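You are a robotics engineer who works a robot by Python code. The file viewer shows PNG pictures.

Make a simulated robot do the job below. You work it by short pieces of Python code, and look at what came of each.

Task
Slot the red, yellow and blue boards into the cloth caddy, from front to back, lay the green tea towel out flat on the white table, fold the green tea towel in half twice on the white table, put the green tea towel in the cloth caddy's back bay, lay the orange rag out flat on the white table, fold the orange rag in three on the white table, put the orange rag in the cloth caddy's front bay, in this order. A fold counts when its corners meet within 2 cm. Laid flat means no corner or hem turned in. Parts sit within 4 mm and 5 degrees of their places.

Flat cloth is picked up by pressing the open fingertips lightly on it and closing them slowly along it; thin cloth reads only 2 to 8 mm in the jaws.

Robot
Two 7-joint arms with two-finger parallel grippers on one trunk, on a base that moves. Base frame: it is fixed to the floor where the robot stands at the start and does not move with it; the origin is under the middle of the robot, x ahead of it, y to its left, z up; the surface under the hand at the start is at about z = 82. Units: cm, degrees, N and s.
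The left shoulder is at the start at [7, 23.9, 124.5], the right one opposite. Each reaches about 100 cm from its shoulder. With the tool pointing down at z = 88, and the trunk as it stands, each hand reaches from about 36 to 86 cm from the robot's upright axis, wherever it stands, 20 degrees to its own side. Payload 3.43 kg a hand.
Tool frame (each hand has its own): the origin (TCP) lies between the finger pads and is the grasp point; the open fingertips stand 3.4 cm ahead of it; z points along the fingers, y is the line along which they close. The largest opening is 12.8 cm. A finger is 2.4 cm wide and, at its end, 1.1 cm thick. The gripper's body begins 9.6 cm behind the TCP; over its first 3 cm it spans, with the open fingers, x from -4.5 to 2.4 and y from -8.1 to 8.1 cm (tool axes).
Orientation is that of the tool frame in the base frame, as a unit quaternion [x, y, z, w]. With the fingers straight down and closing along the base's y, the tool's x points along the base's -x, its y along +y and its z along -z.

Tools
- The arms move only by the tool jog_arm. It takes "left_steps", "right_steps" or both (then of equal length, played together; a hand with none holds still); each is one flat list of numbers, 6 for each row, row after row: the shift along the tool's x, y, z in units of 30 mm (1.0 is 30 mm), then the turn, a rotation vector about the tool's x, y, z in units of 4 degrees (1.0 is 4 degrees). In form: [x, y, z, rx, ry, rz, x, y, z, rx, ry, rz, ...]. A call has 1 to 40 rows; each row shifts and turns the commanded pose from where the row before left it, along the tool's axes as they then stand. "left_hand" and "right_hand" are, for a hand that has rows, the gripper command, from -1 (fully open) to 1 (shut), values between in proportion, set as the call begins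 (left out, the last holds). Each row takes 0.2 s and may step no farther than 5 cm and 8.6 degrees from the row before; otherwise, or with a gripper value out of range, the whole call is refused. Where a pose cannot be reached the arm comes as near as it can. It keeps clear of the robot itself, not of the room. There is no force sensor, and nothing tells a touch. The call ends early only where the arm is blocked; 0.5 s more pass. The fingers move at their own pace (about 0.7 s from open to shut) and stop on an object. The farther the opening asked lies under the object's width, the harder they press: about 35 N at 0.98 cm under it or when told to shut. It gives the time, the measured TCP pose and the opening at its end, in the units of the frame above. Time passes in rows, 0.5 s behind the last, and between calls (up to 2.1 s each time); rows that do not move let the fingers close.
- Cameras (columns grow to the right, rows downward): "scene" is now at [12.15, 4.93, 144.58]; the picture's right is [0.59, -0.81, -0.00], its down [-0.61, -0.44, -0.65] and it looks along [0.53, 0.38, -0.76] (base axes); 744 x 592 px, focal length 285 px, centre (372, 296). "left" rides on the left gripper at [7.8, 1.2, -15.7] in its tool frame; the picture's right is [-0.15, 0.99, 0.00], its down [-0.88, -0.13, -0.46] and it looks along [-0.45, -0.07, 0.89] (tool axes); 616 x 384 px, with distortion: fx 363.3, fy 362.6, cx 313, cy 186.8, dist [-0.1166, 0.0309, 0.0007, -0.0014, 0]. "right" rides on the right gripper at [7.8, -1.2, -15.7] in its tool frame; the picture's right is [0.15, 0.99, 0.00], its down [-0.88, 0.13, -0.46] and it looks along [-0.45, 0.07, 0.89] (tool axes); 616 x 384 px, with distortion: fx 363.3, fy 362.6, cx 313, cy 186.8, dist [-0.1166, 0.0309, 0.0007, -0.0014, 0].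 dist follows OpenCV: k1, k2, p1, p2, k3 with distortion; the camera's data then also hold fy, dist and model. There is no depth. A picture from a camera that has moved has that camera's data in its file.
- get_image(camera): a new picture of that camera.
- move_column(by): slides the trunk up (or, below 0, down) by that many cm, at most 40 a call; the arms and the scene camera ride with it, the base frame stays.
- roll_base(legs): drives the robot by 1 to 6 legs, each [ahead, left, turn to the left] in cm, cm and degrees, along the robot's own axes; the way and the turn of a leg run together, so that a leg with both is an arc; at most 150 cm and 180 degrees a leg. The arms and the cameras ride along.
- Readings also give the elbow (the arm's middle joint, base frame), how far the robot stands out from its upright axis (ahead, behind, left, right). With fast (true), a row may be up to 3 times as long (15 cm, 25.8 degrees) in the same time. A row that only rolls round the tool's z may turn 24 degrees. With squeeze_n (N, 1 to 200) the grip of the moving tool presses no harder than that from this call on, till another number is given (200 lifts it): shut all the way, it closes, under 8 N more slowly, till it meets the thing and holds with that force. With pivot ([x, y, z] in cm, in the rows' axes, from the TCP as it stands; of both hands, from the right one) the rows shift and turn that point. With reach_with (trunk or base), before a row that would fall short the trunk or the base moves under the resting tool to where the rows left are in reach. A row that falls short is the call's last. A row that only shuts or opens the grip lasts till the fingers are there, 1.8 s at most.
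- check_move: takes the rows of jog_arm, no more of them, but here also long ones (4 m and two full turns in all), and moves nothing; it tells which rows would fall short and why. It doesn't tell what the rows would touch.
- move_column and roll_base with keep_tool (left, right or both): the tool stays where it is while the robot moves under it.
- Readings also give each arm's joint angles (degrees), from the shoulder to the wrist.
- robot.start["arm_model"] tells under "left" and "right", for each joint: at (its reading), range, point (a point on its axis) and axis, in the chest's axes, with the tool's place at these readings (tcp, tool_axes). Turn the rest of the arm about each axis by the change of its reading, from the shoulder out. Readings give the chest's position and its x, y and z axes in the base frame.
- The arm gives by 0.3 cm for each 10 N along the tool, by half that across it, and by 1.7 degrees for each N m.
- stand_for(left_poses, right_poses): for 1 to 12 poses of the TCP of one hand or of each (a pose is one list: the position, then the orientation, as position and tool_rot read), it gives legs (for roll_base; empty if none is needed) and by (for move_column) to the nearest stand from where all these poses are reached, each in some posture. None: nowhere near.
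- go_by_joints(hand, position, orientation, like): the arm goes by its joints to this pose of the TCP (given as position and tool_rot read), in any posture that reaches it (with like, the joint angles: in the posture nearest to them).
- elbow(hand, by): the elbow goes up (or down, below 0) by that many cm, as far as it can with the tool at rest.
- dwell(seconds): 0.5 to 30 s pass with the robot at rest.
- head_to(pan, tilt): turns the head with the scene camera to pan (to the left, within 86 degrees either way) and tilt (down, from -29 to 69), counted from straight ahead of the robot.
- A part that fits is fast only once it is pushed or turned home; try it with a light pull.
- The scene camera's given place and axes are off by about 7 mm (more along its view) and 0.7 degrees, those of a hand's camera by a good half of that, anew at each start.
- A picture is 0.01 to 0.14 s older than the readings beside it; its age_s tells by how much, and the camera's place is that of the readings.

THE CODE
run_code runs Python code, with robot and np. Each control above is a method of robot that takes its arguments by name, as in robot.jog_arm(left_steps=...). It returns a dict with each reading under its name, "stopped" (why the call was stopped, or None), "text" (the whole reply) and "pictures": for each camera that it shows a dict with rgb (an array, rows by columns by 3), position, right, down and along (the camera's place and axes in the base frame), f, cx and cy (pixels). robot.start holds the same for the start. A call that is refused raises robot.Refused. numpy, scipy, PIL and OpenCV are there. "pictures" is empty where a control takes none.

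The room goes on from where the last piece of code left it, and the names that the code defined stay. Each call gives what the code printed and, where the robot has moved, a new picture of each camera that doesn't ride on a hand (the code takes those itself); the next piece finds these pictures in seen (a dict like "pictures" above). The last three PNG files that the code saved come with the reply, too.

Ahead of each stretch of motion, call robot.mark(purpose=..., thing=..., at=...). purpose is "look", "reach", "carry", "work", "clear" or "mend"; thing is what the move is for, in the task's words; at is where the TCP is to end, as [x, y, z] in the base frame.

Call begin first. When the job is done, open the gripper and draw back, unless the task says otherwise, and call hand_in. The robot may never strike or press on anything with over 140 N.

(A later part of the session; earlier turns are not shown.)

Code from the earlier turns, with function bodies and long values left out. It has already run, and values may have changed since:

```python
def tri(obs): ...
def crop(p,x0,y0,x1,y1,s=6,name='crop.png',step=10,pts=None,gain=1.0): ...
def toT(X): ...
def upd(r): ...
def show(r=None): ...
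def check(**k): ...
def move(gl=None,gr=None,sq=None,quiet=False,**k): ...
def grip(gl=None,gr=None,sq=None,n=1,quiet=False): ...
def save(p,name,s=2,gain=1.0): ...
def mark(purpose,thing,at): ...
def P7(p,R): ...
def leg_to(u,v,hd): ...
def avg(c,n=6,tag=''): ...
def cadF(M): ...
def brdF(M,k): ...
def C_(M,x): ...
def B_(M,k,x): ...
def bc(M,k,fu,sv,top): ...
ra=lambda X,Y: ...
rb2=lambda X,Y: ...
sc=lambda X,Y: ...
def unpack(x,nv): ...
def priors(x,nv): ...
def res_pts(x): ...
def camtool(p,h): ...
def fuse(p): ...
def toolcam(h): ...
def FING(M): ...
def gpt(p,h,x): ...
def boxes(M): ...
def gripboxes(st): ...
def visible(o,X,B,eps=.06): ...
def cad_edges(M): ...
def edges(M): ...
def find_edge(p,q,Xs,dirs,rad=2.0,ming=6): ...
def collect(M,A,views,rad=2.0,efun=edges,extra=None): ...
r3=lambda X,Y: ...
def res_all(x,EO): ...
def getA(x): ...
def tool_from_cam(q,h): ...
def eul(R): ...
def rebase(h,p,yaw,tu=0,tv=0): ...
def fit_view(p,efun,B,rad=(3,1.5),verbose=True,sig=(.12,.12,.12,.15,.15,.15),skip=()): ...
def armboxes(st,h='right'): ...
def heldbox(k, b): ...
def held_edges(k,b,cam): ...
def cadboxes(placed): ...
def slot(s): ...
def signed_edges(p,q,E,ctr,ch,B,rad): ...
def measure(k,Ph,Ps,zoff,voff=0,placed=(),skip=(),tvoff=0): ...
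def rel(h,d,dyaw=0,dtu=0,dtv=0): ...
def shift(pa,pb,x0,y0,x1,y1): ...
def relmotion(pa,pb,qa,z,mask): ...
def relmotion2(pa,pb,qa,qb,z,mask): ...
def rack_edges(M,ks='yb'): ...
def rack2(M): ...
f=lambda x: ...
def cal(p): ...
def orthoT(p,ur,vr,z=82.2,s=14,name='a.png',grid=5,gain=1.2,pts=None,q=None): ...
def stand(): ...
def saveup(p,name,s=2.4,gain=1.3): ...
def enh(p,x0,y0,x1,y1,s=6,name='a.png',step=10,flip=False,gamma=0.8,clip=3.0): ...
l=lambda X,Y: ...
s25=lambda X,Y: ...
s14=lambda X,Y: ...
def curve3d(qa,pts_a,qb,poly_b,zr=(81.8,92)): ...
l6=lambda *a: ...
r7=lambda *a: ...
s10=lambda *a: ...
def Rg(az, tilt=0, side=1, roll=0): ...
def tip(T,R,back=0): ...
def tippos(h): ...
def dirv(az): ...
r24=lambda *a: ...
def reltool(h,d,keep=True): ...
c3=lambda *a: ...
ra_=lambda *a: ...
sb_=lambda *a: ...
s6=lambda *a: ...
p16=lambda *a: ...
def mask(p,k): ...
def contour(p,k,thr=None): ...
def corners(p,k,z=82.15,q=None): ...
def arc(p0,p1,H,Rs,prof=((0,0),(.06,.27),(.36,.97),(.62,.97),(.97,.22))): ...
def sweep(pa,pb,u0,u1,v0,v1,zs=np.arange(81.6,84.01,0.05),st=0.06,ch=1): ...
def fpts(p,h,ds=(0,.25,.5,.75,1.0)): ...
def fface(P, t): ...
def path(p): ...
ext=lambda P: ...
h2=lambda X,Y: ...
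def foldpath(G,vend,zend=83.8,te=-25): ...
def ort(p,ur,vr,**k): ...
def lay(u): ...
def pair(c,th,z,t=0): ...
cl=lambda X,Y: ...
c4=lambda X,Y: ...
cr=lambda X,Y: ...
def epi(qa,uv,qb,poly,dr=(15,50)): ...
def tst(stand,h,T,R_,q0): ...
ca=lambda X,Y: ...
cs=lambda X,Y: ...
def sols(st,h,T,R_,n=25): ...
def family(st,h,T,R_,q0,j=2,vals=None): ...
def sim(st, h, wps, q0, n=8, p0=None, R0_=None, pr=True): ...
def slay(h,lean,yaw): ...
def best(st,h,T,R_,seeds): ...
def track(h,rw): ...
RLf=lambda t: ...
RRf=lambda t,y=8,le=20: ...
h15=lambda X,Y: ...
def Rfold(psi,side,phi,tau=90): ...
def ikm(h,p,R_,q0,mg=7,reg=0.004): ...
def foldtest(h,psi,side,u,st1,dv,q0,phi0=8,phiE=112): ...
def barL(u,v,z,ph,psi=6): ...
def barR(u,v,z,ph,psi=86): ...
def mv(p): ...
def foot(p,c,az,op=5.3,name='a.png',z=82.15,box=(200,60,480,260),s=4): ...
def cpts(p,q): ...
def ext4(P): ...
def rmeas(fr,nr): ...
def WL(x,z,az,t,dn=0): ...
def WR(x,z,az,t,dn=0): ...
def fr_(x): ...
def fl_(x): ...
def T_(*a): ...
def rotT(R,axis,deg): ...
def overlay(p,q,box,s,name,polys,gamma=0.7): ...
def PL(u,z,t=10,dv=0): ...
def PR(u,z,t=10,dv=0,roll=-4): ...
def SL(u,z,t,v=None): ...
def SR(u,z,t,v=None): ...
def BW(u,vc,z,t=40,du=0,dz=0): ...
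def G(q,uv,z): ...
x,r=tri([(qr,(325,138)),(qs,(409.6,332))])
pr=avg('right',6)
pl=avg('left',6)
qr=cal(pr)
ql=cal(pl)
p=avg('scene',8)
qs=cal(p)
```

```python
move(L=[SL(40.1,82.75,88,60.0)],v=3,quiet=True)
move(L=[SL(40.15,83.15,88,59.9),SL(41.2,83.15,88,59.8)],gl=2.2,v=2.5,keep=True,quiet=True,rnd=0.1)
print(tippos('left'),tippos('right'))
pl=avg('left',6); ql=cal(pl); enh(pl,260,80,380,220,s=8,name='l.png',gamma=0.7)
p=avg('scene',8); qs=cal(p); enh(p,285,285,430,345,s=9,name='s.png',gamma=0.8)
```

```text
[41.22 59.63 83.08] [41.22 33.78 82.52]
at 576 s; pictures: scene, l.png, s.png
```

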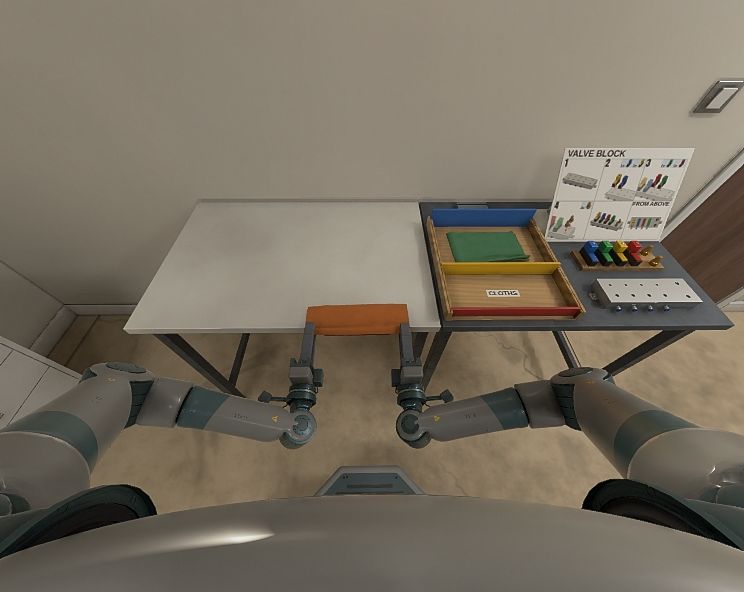

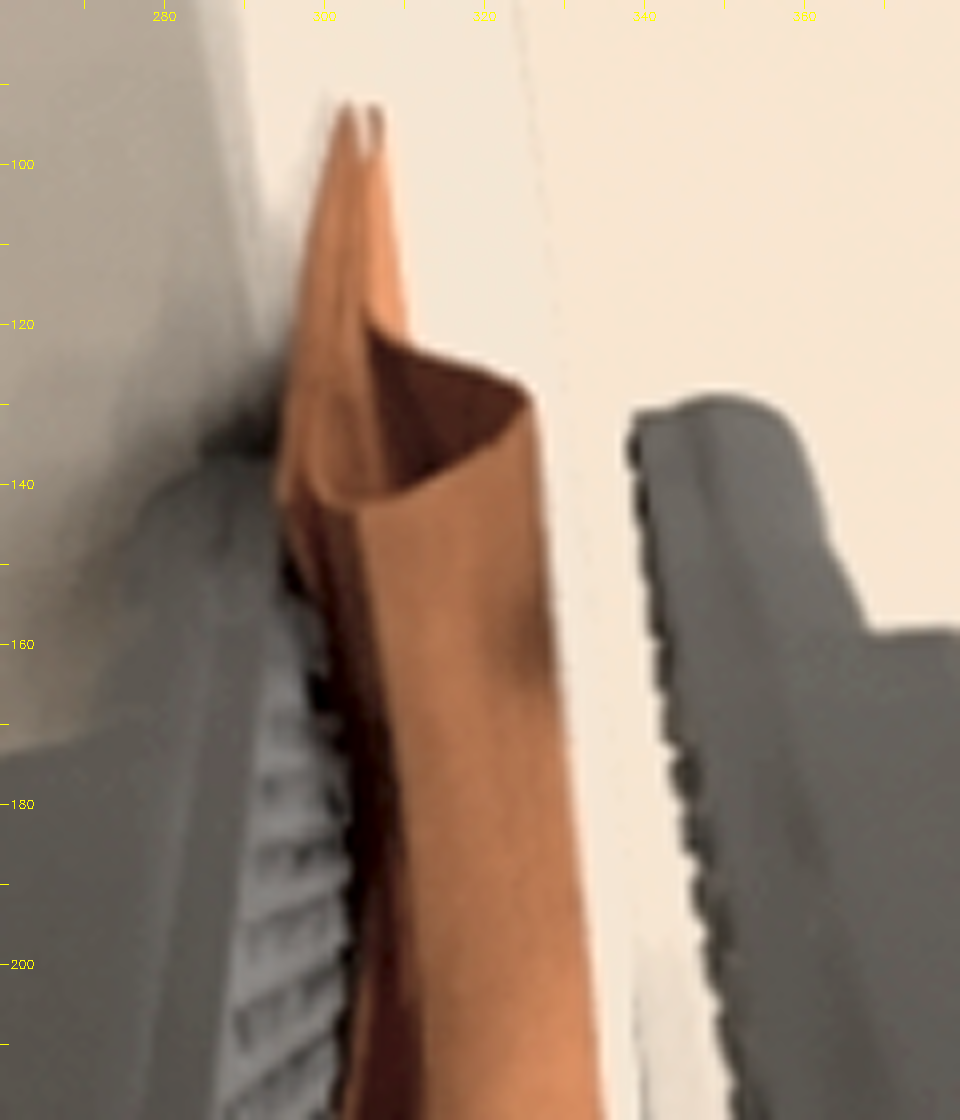

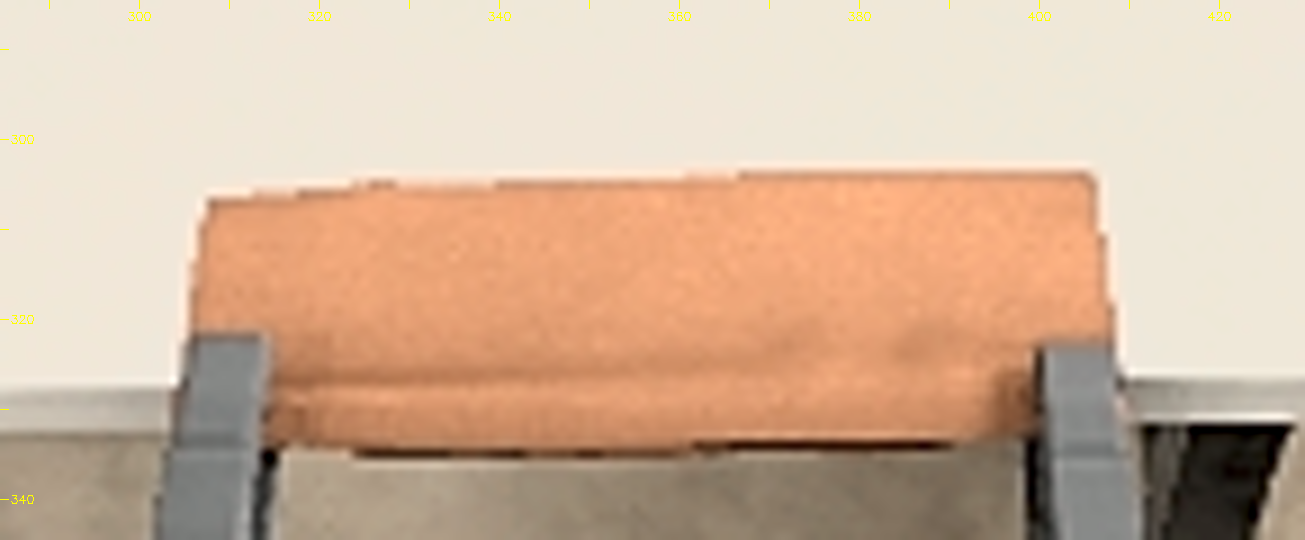

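```python
grip(gl=0,gr=0,sq=200)
vL=tippos('left')[1]+0.02; vR=tippos('right')[1]-0.02
Lw=[SL(41.3,86.0,82),SL(45.3,93,58),SL(53.3,97.6,35)]; Rw=[SR(41.1,85.5,82),SR(44.8,93.3,58),SR(53.0,98.1,35)]
c=check(L=Lw,R=Rw,v=14,rnd=3)
if 'short' not in c['text']:
    mark('carry','orange rag',[51.2,46.7,100.6])
    move(L=Lw,R=Rw,v=13,rnd=3)
    print(tippos('left'),tippos('right'))
    p=avg('scene',4); pr=avg('right',4); pl=avg('left',4); qr=cal(pr); ql=cal(pl); enh(pl,200,70,400,260,s=5,name='l.png',gamma=0.7); enh(pr,240,70,440,260,s=5,name='r.png',gamma=0.7)
    p=avg('scene',6); qs=cal(p); enh(p,280,225,440,305,s=8,name='s.png',gamma=0.8)
```

```text
left T [37.87 59.57 83.2 ] yaw,tu,tv [-89.7    0.17 -88.13] grip 0.28 q [38.6, 33.4, -111.6, 105.4, -57.4, -95.6, 26.4] elb [ 16.05  88.67 101.17]
right T [37.86 33.79 82.67] yaw,tu,tv [ 89.63   0.13 -87.67] grip 0.26 q [35.3, 26.7, -107.0, 102.2, -57.4, -94.6, 21.4] elb [15.45  3.14 98.46]
t 576.7 base T [-13.21  43.44] -0.2 chest [-13.01  43.7  131.2 ] stopped None
11 rows: every row is in reach
left T [ 51.53  59.71 100.5 ] yaw,tu,tv [-89.92   0.01 -35.19] grip 0.28 q [73.3, 39.0, -87.2, 117.4, 40.0, -82.6, -8.9] elb [ 27.82  92.01 121.44]
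right T [ 50.85  33.73 101.01] yaw,tu,tv [ 89.96  -0.12 -35.27] grip 0.26 q [64.3, 29.4, -75.3, 116.0, 35.2, -94.1, -12.9] elb [ 28.9    1.51 115.29]
t 579.6 base T [-13.22  43.44] -0.2 chest [-12.82  43.68 131.32] stopped None
[53.46 59.71 97.76] [52.79 33.73 98.27]
at 580 s; pictures: scene, l.png, r.png, s.png
```

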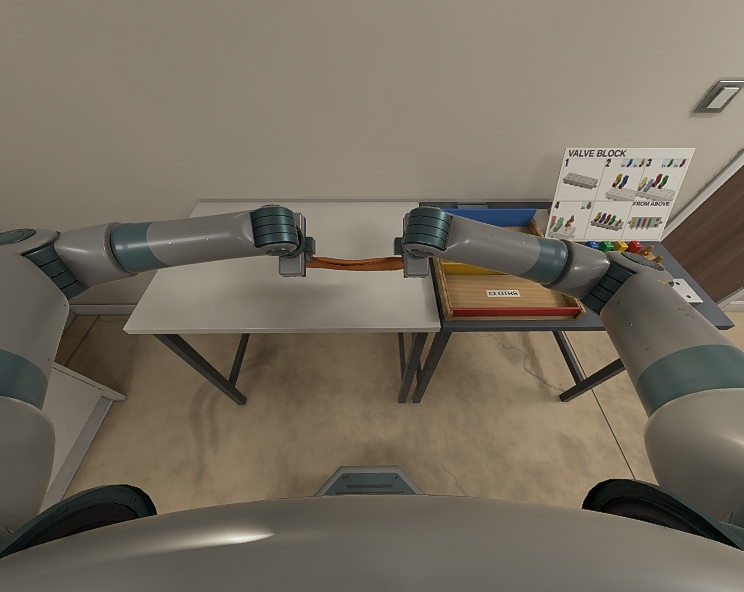

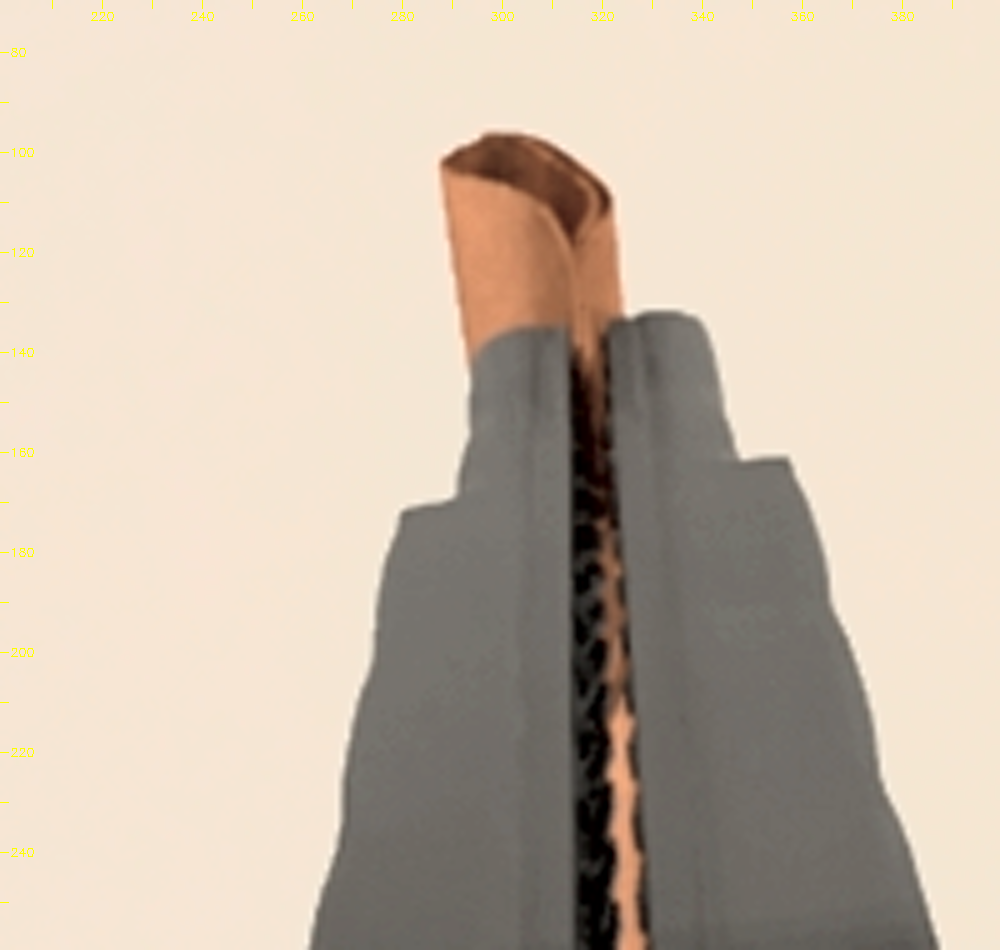

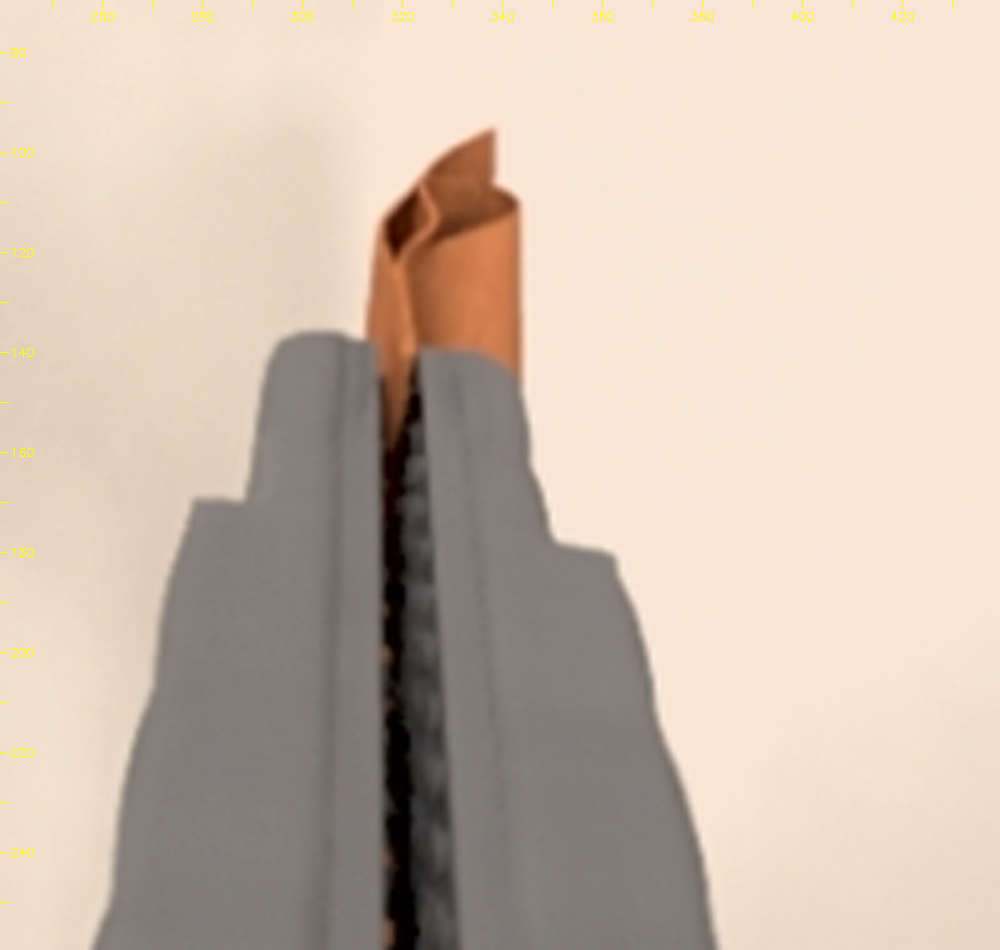

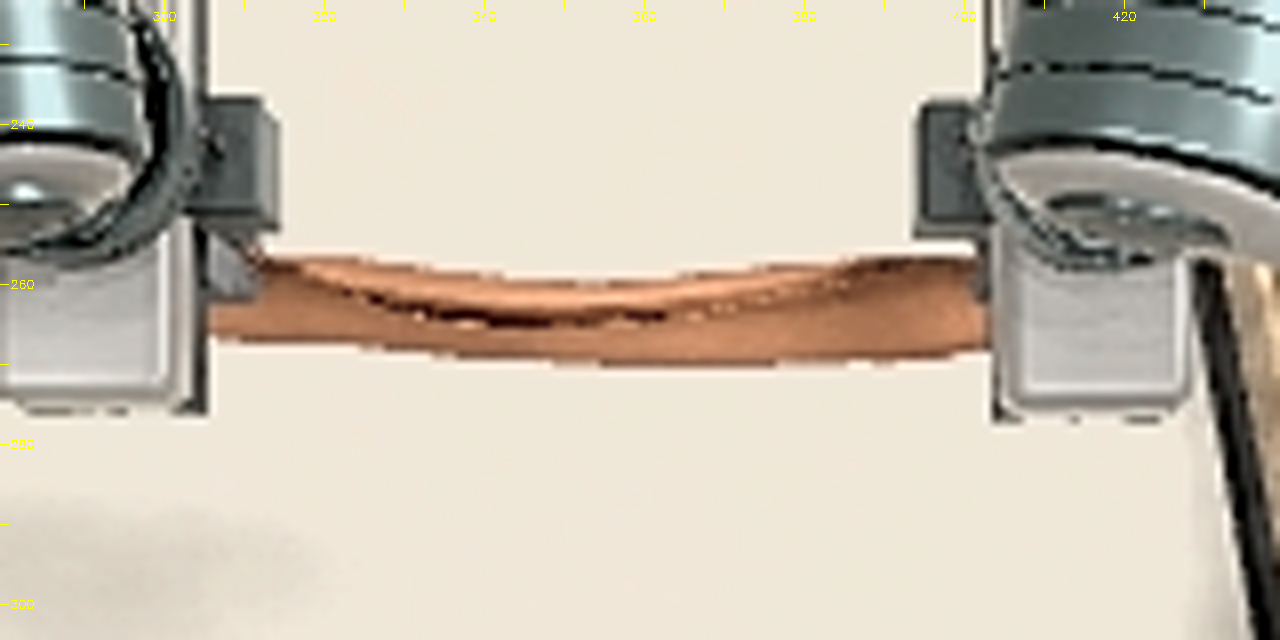

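```python
mark('carry','orange rag',[51.2,2.13,100.6])
upd(robot.roll_base(legs=[leg_to(-13.2,-1.1,0)])); show()
print(tippos('left'),tippos('right'))
p=avg('scene',4); pr=avg('right',4); pl=avg('left',4); qr=cal(pr); ql=cal(pl); save(pl,'l.png',2,1.2); save(pr,'r.png',2,1.1)
p=avg('scene',6); qs=cal(p); crop(p,270,190,450,340,s=7,name='s.png',gain=1.2)
```

```text
left T [ 51.52  14.83 100.37] yaw,tu,tv [-90.08  -0.33 -34.64] grip 0.28 q [73.4, 39.0, -87.0, 117.1, 40.8, -82.5, -9.2] elb [ 27.72  47.37 121.44]
right T [ 50.74 -11.05 100.99] yaw,tu,tv [ 89.7   -0.37 -35.26] grip 0.26 q [64.3, 29.4, -75.3, 115.9, 35.2, -94.0, -13.0] elb [ 28.3  -43.59 114.82]
t 582.9 base T [-13.74  -0.67] -0.5 chest [-13.03  -0.72 131.23] stopped None
[53.42 14.81 97.61] [ 52.68 -11.07  98.25]
at 583 s; pictures: scene, l.png, r.png, s.png
```

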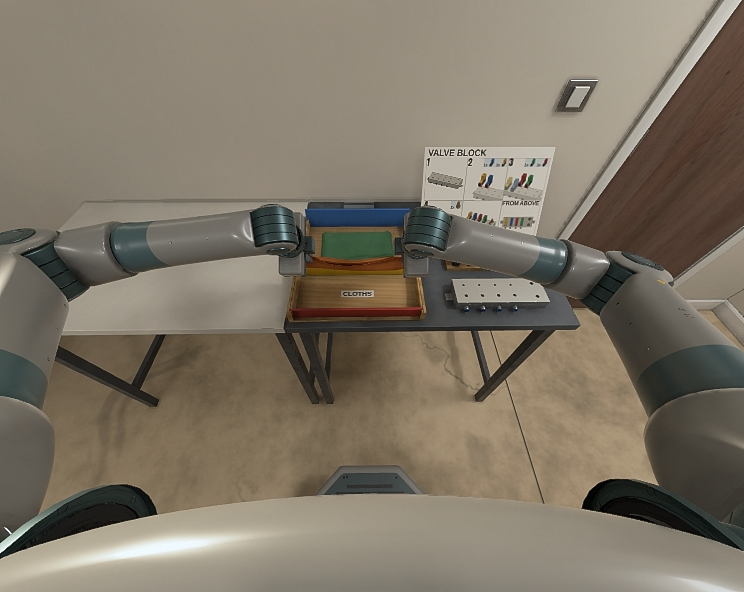

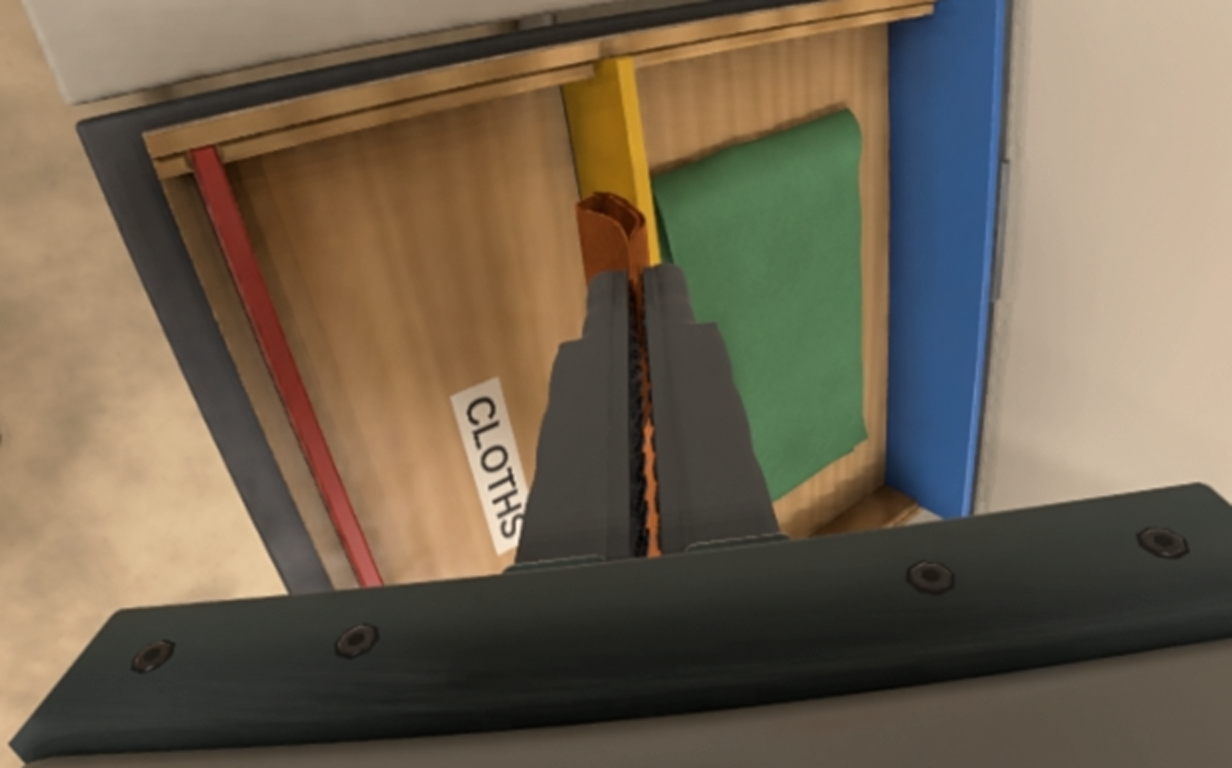

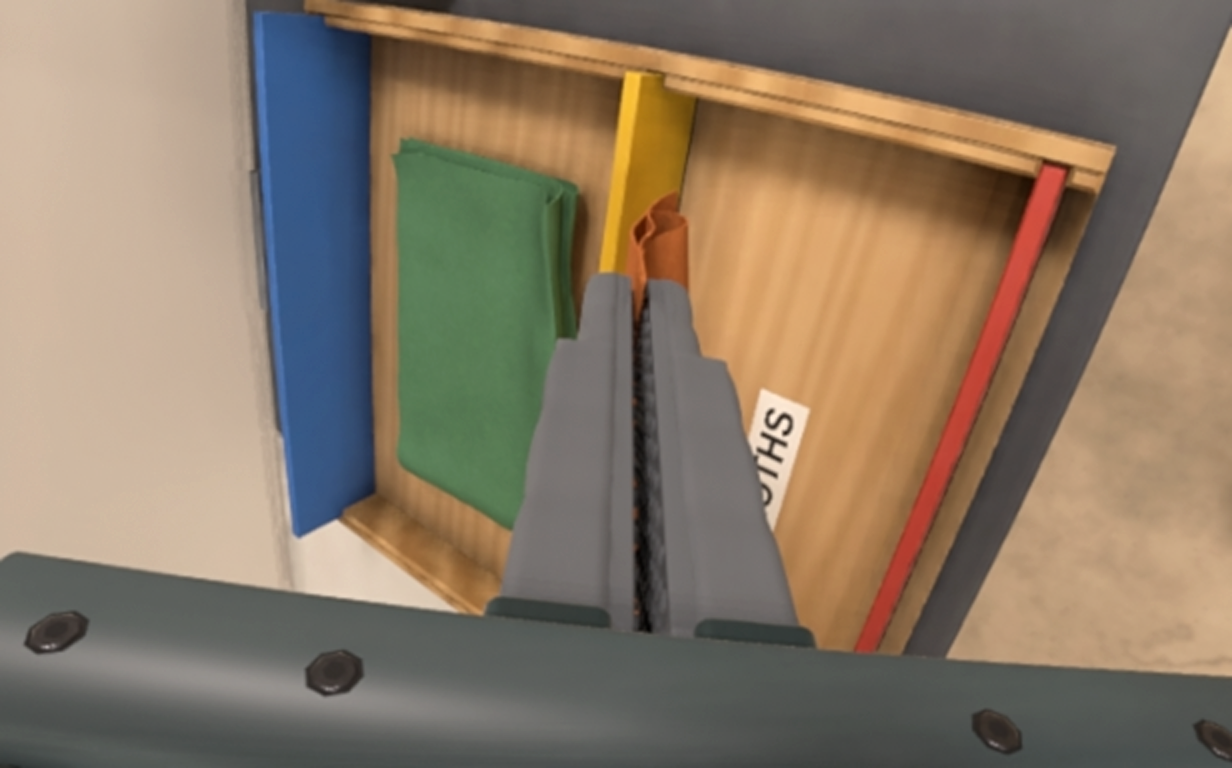

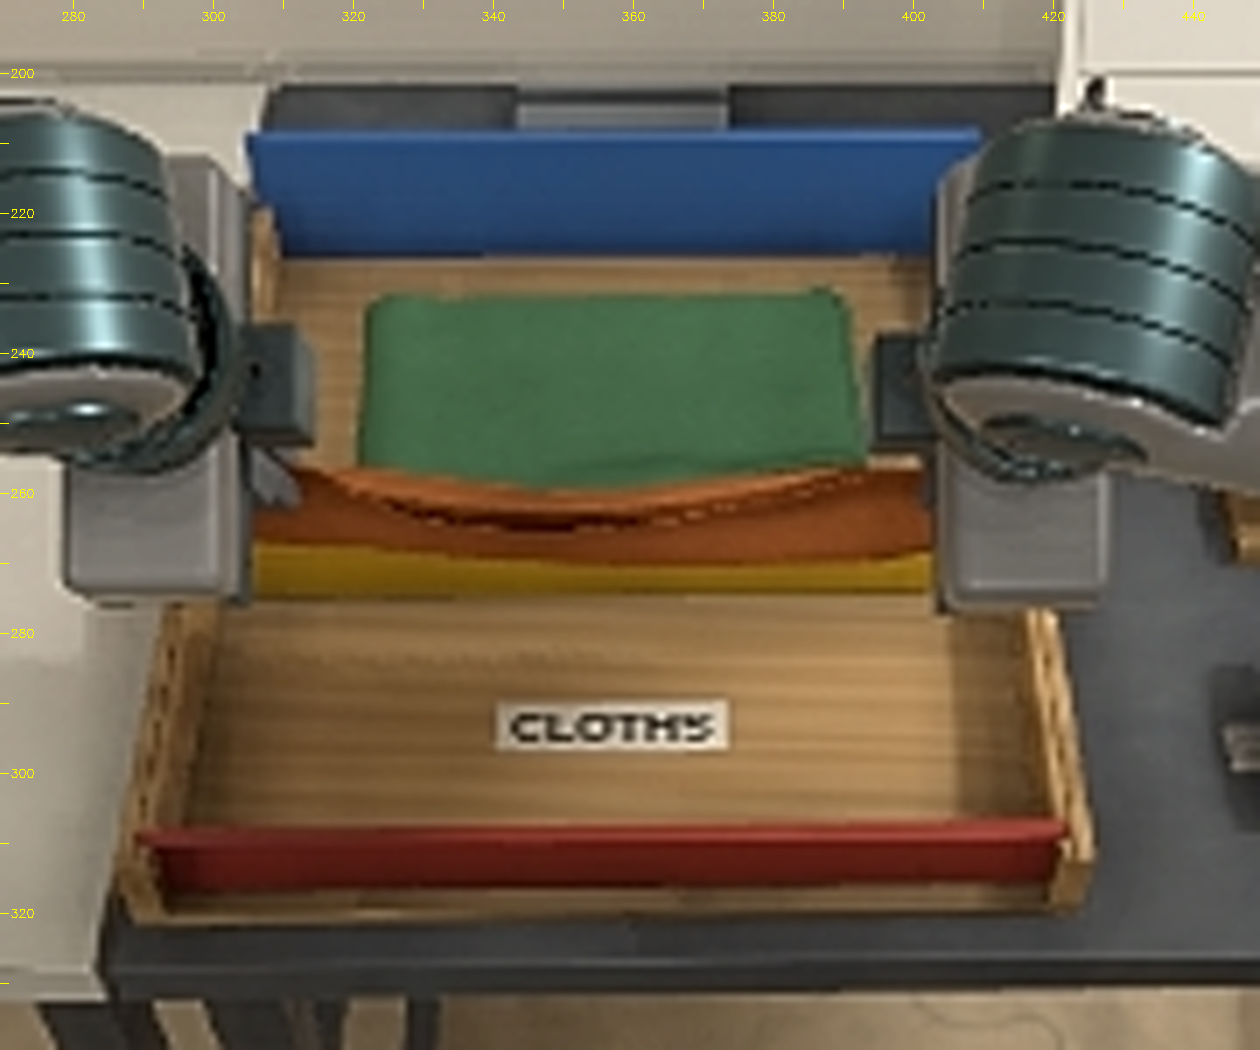

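```python
print('red top L',G(ql,h2(216,148),85.9),G(ql,h2(382,585),85.9),'red top R',G(qr,h2(1043,166),85.9),G(qr,h2(855,650),85.9))
print('yellow foot L',G(ql,h2(561,88),82.6),G(ql,h2(580,200),82.6),'R',G(qr,h2(696,98),82.6),G(qr,h2(682,200),82.6))
print('rails',G(ql,h2(400,122),82.6),G(qr,h2(850,135),82.6))
vc=2.15; HS=(tippos('left')[1]-tippos('right')[1])/2+0.02; print(HS)
def CW(u,z,t,du=0.3,dz=0.0): return tip([u+du,vc+HS,z-dz],Rg(0,t)),tip([u-du,vc-HS,z+dz],Rg(0,t,-1))
W_=[CW(56.0,93.0,35,0.1,0.35),CW(55.6,90.0,35,0.15,0.35),CW(53.0,87.3,34,0.25,0.15),CW(51.0,84.15,33)]
Lw=[w[0] for w in W_]; Rw=[w[1] for w in W_]
Wr=[CW(48.8,88.0,30),CW(44,98,30)]
c=check(L=Lw+[w[0] for w in Wr],R=Rw+[w[1] for w in Wr],v=10,rnd=1.5)
```

```text
red top L [45.37 20.67 85.9 ] [45.2   1.37 85.9 ] red top R [ 45.28 -16.1   85.9 ] [45.27  6.55 85.9 ]
yellow foot L [60.58 19.6  82.6 ] [60.52 14.26 82.6 ] R [ 60.71 -15.28  82.6 ] [ 60.53 -10.45  82.6 ]
rails [52.76 19.73 82.6 ] [ 53.12 -15.21  82.6 ]
12.96106884254029
17 rows: every row is in reach
at 583 s; pictures: scene
```

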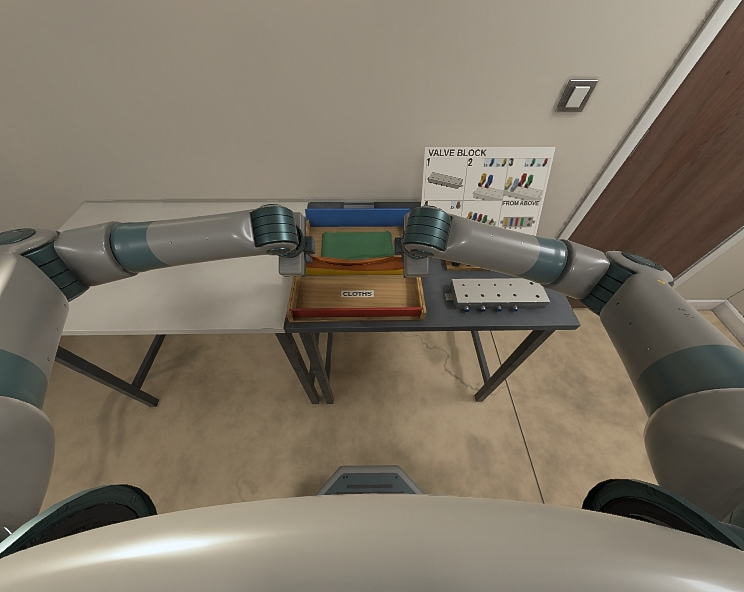

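```python
mark('carry','orange rag',(Lw[-1][0]+Rw[-1][0])/2)
move(L=Lw,R=Rw,v=8,rnd=1.5)
print(tippos('left'),tippos('right'))
p=avg('scene',4); pr=avg('right',6); pl=avg('left',6); qr=cal(pr); ql=cal(pl); enh(pl,220,60,460,240,s=5,name='l.png',gamma=0.7); enh(pr,170,60,410,240,s=5,name='r.png',gamma=0.7)
p=avg('scene',6); qs=cal(p); crop(p,280,250,440,330,s=8,name='s.png',gain=1.3)
```

```text
left T [49.43 15.09 87.02] yaw,tu,tv [-89.97  -0.   -33.14] grip 0.28 q [61.9, 37.8, -92.0, 110.6, 28.4, -74.3, -6.3] elb [ 25.34  46.1  114.57]
right T [ 48.74 -10.88  87.03] yaw,tu,tv [ 90.04  -0.27 -33.38] grip 0.26 q [53.0, 28.6, -80.8, 108.2, 23.8, -83.3, -12.2] elb [ 24.88 -42.65 108.17]
t 585.8 base T [-13.74  -0.69] -0.5 chest [-13.18  -0.91 131.25] stopped None
[51.26 15.09 84.21] [ 50.59 -10.89  84.23]
at 586 s; pictures: scene, l.png, r.png, s.png
```

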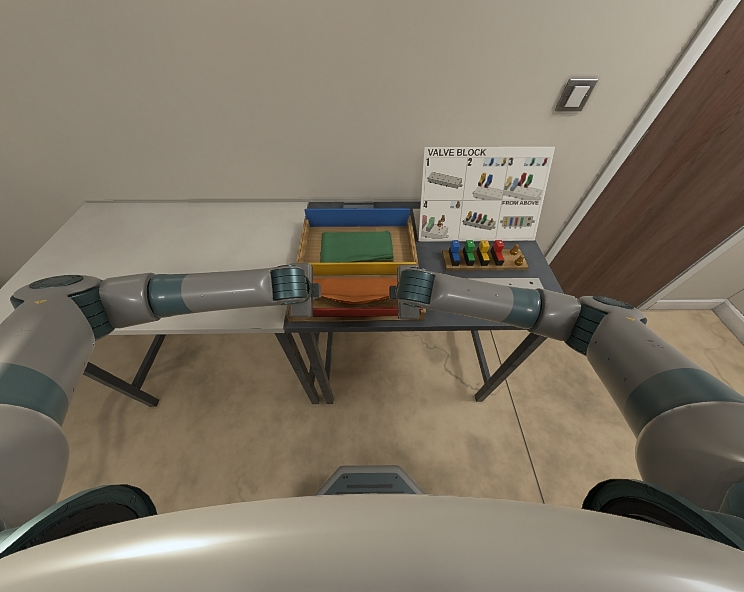

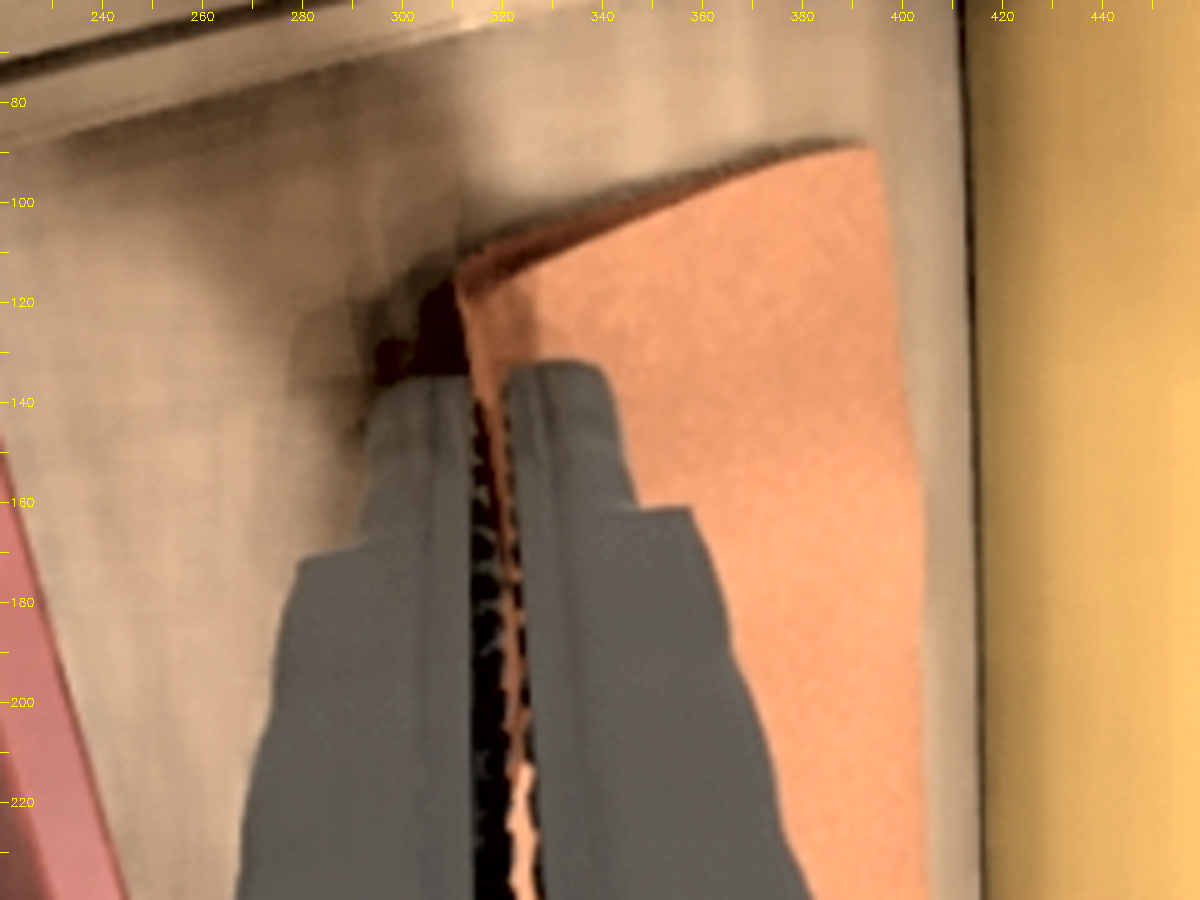

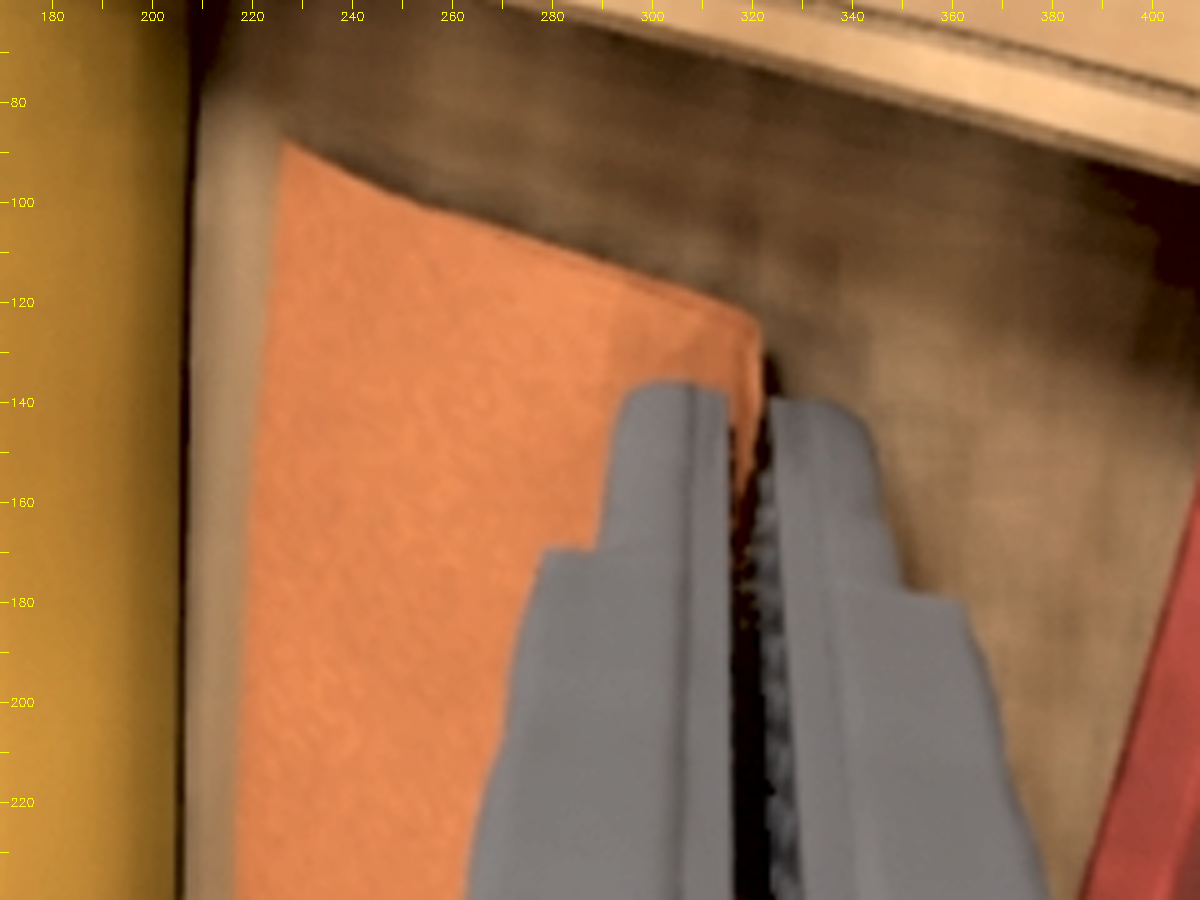

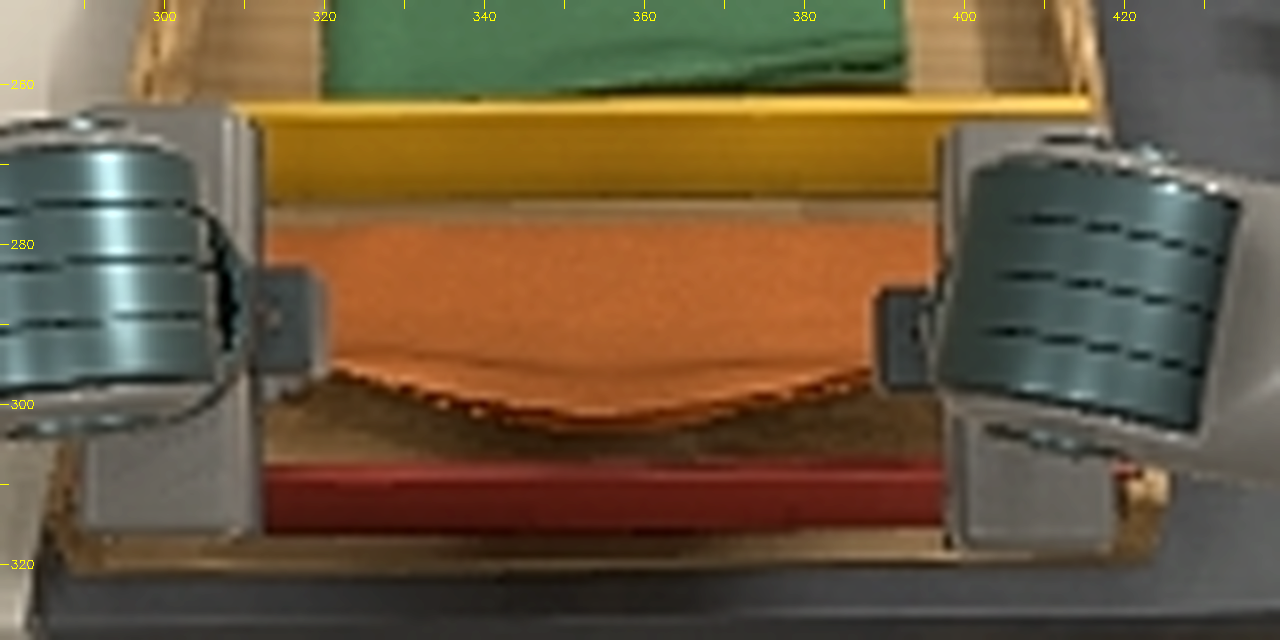

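```python
Wr=[CW(49.5,87.6,31),CW(49.0,90.5,25)]
mark('clear','orange rag',[47.6,2.15,93.5])
move(L=[w[0] for w in Wr],R=[w[1] for w in Wr],gl=2.0,gr=2.0,v=6,rnd=1.0)
print(tippos('left'),tippos('right'))
p=avg('scene',4); pr=avg('right',8); pl=avg('left',8); qr=cal(pr); ql=cal(pl); enh(pl,190,40,430,220,s=5,name='l.png',gamma=0.7); enh(pr,200,40,440,220,s=5,name='r.png',gamma=0.7)
p=avg('scene',6); qs=cal(p); crop(p,280,250,440,330,s=8,name='s.png',gain=1.3)
```

```text
left T [47.92 15.03 93.66] yaw,tu,tv [-90.08   0.08 -25.  ] grip 1.99 q [68.3, 38.7, -88.2, 114.7, 44.8, -81.3, -10.3] elb [ 26.81  46.79 118.22]
right T [ 47.48 -10.97  93.33] yaw,tu,tv [ 89.87   0.32 -24.95] grip 1.95 q [59.1, 29.1, -76.5, 112.1, 39.7, -91.2, -14.2] elb [ 27.22 -43.55 112.12]
t 587.7 base T [-13.74  -0.69] -0.5 chest [-13.11  -0.9  131.44] stopped None
[49.33 15.04 90.62] [ 48.89 -10.95  90.29]
at 588 s; pictures: scene, l.png, r.png, s.png
```

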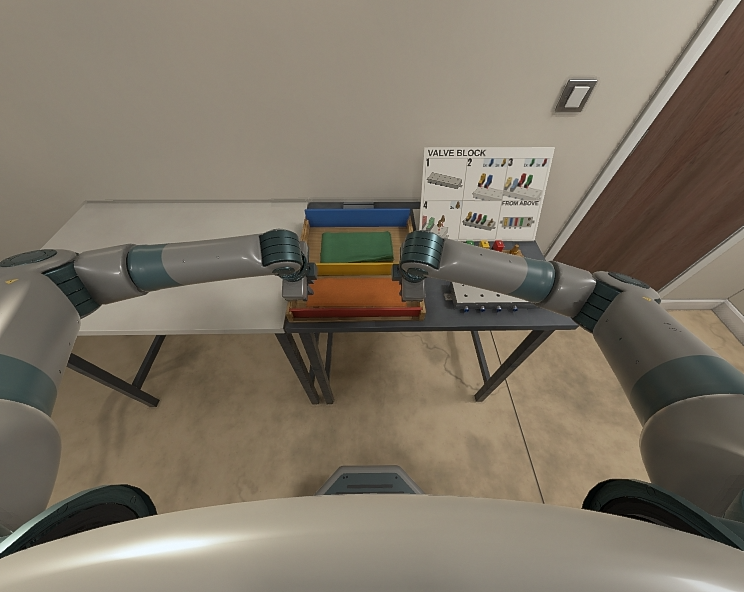

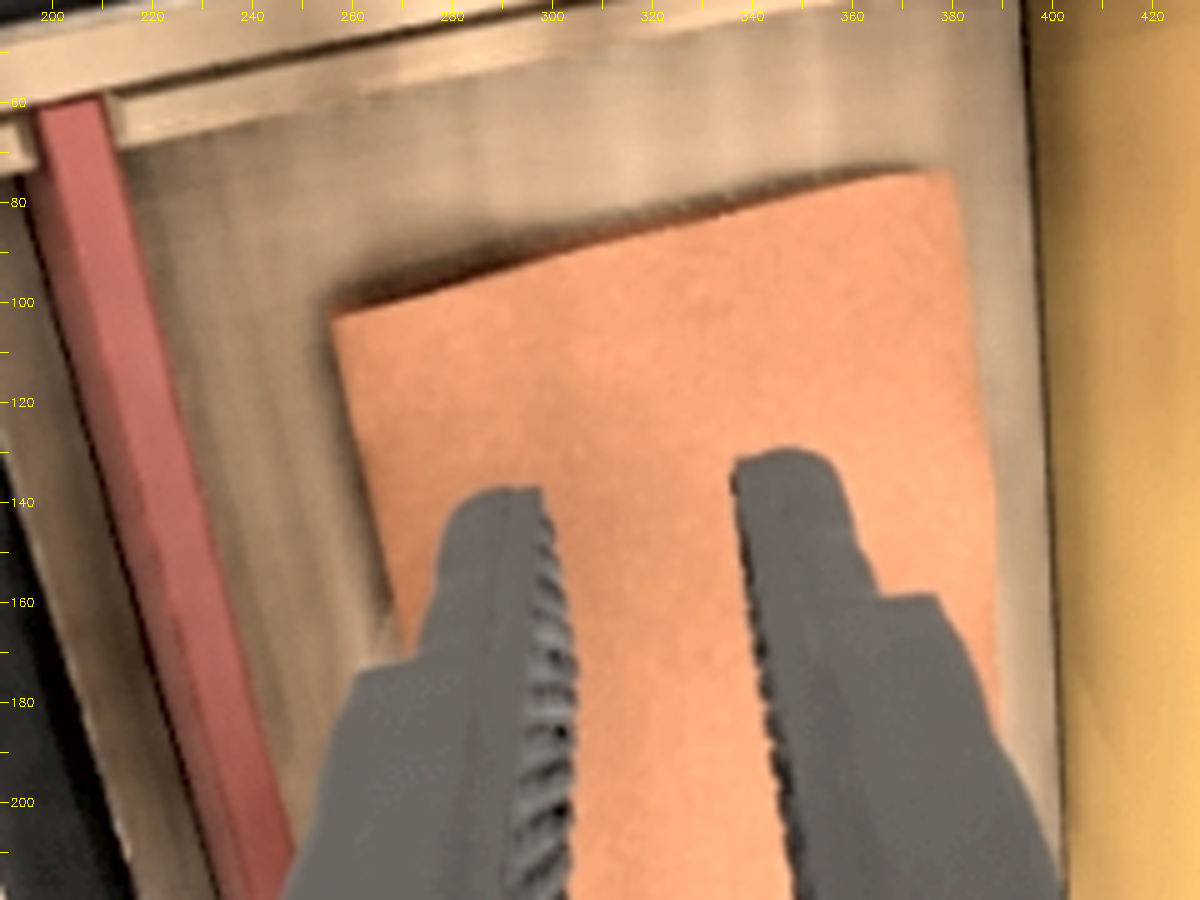

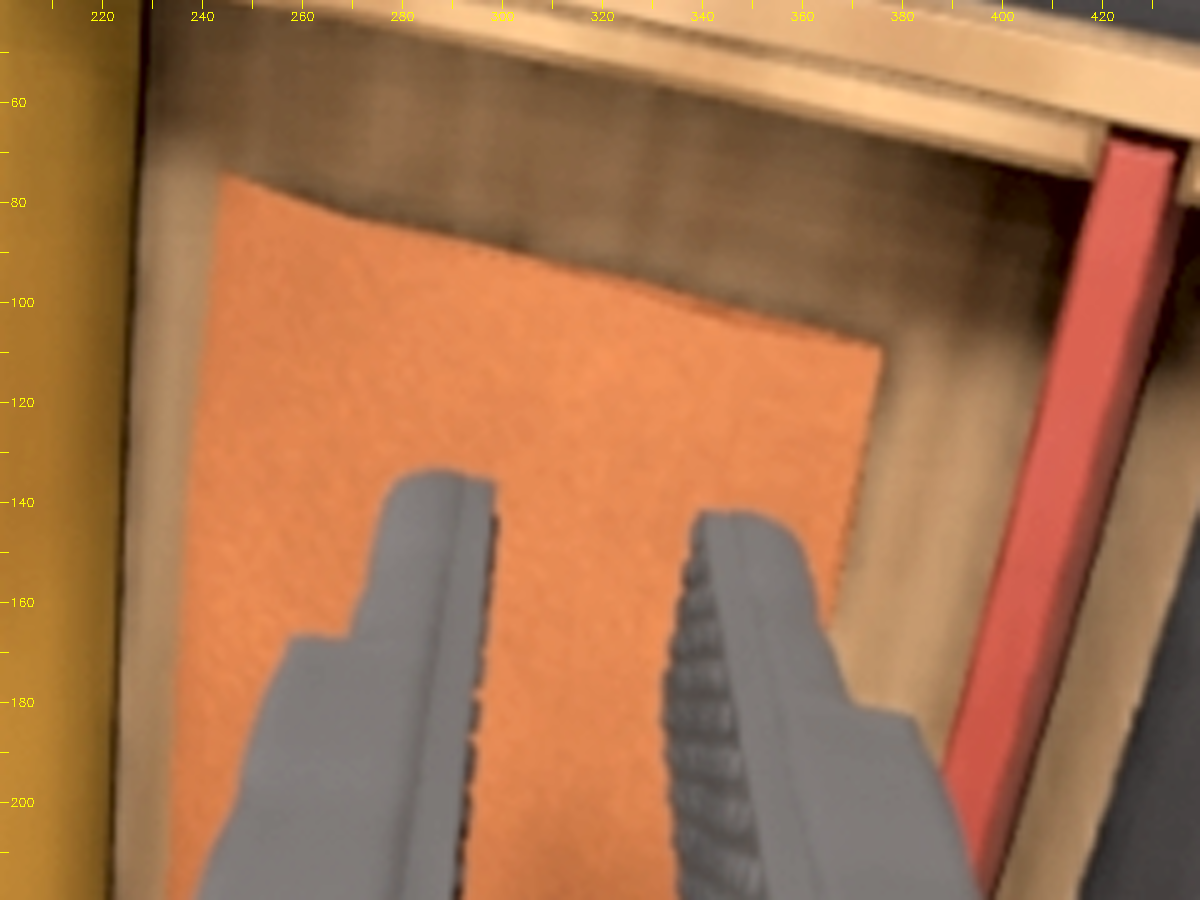

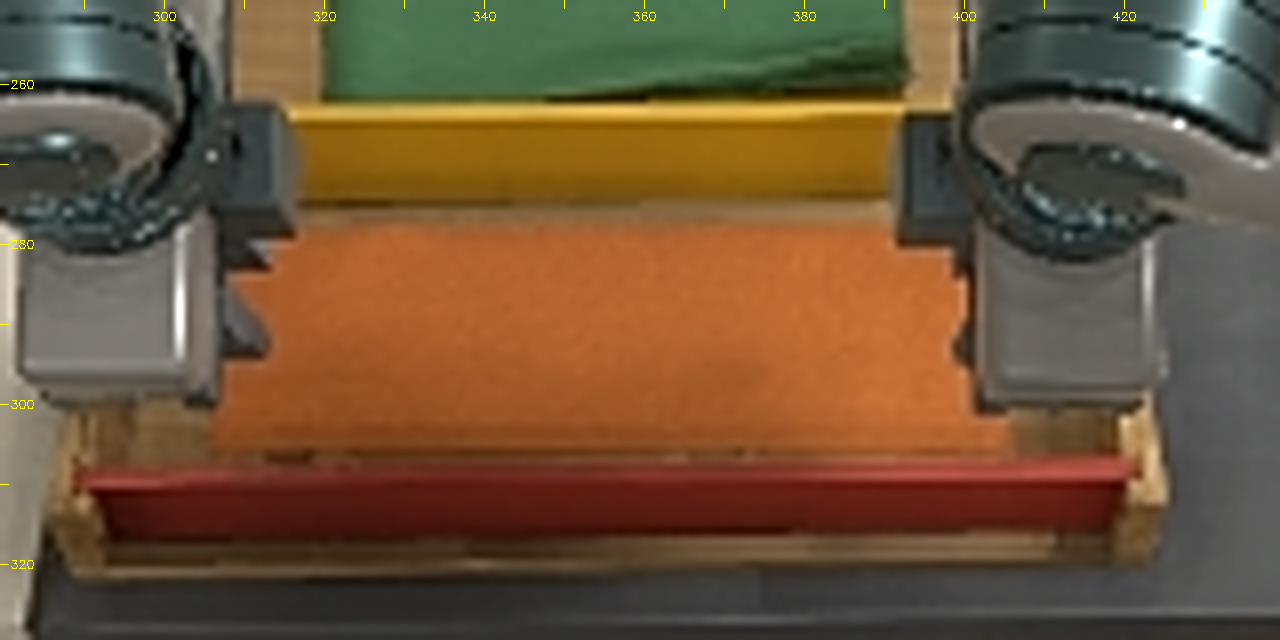

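```python
print('top L',G(ql,(379.5,74),83.1),'c2 L',G(ql,(256,103),83.3),'top R',G(qr,(243.5,73.5),82.75),'junction R',G(qr,(268,82),83.3),'c2 R',G(qr,(376,109),83.2))
pr=avg('right',20); pl=avg('left',20)
enh(pl,235,85,300,180,s=12,name='l.png',gamma=0.6); enh(pr,330,85,395,180,s=12,name='r.png',gamma=0.7)
```

```text
top L [58.68 16.93 83.1 ] c2 L [48.18 17.07 83.3 ] top R [ 58.91 -12.62  82.75] junction R [ 56.31 -12.56  83.3 ] c2 R [ 47.89 -12.57  83.2 ]
at 588 s; pictures: l.png, r.png
```

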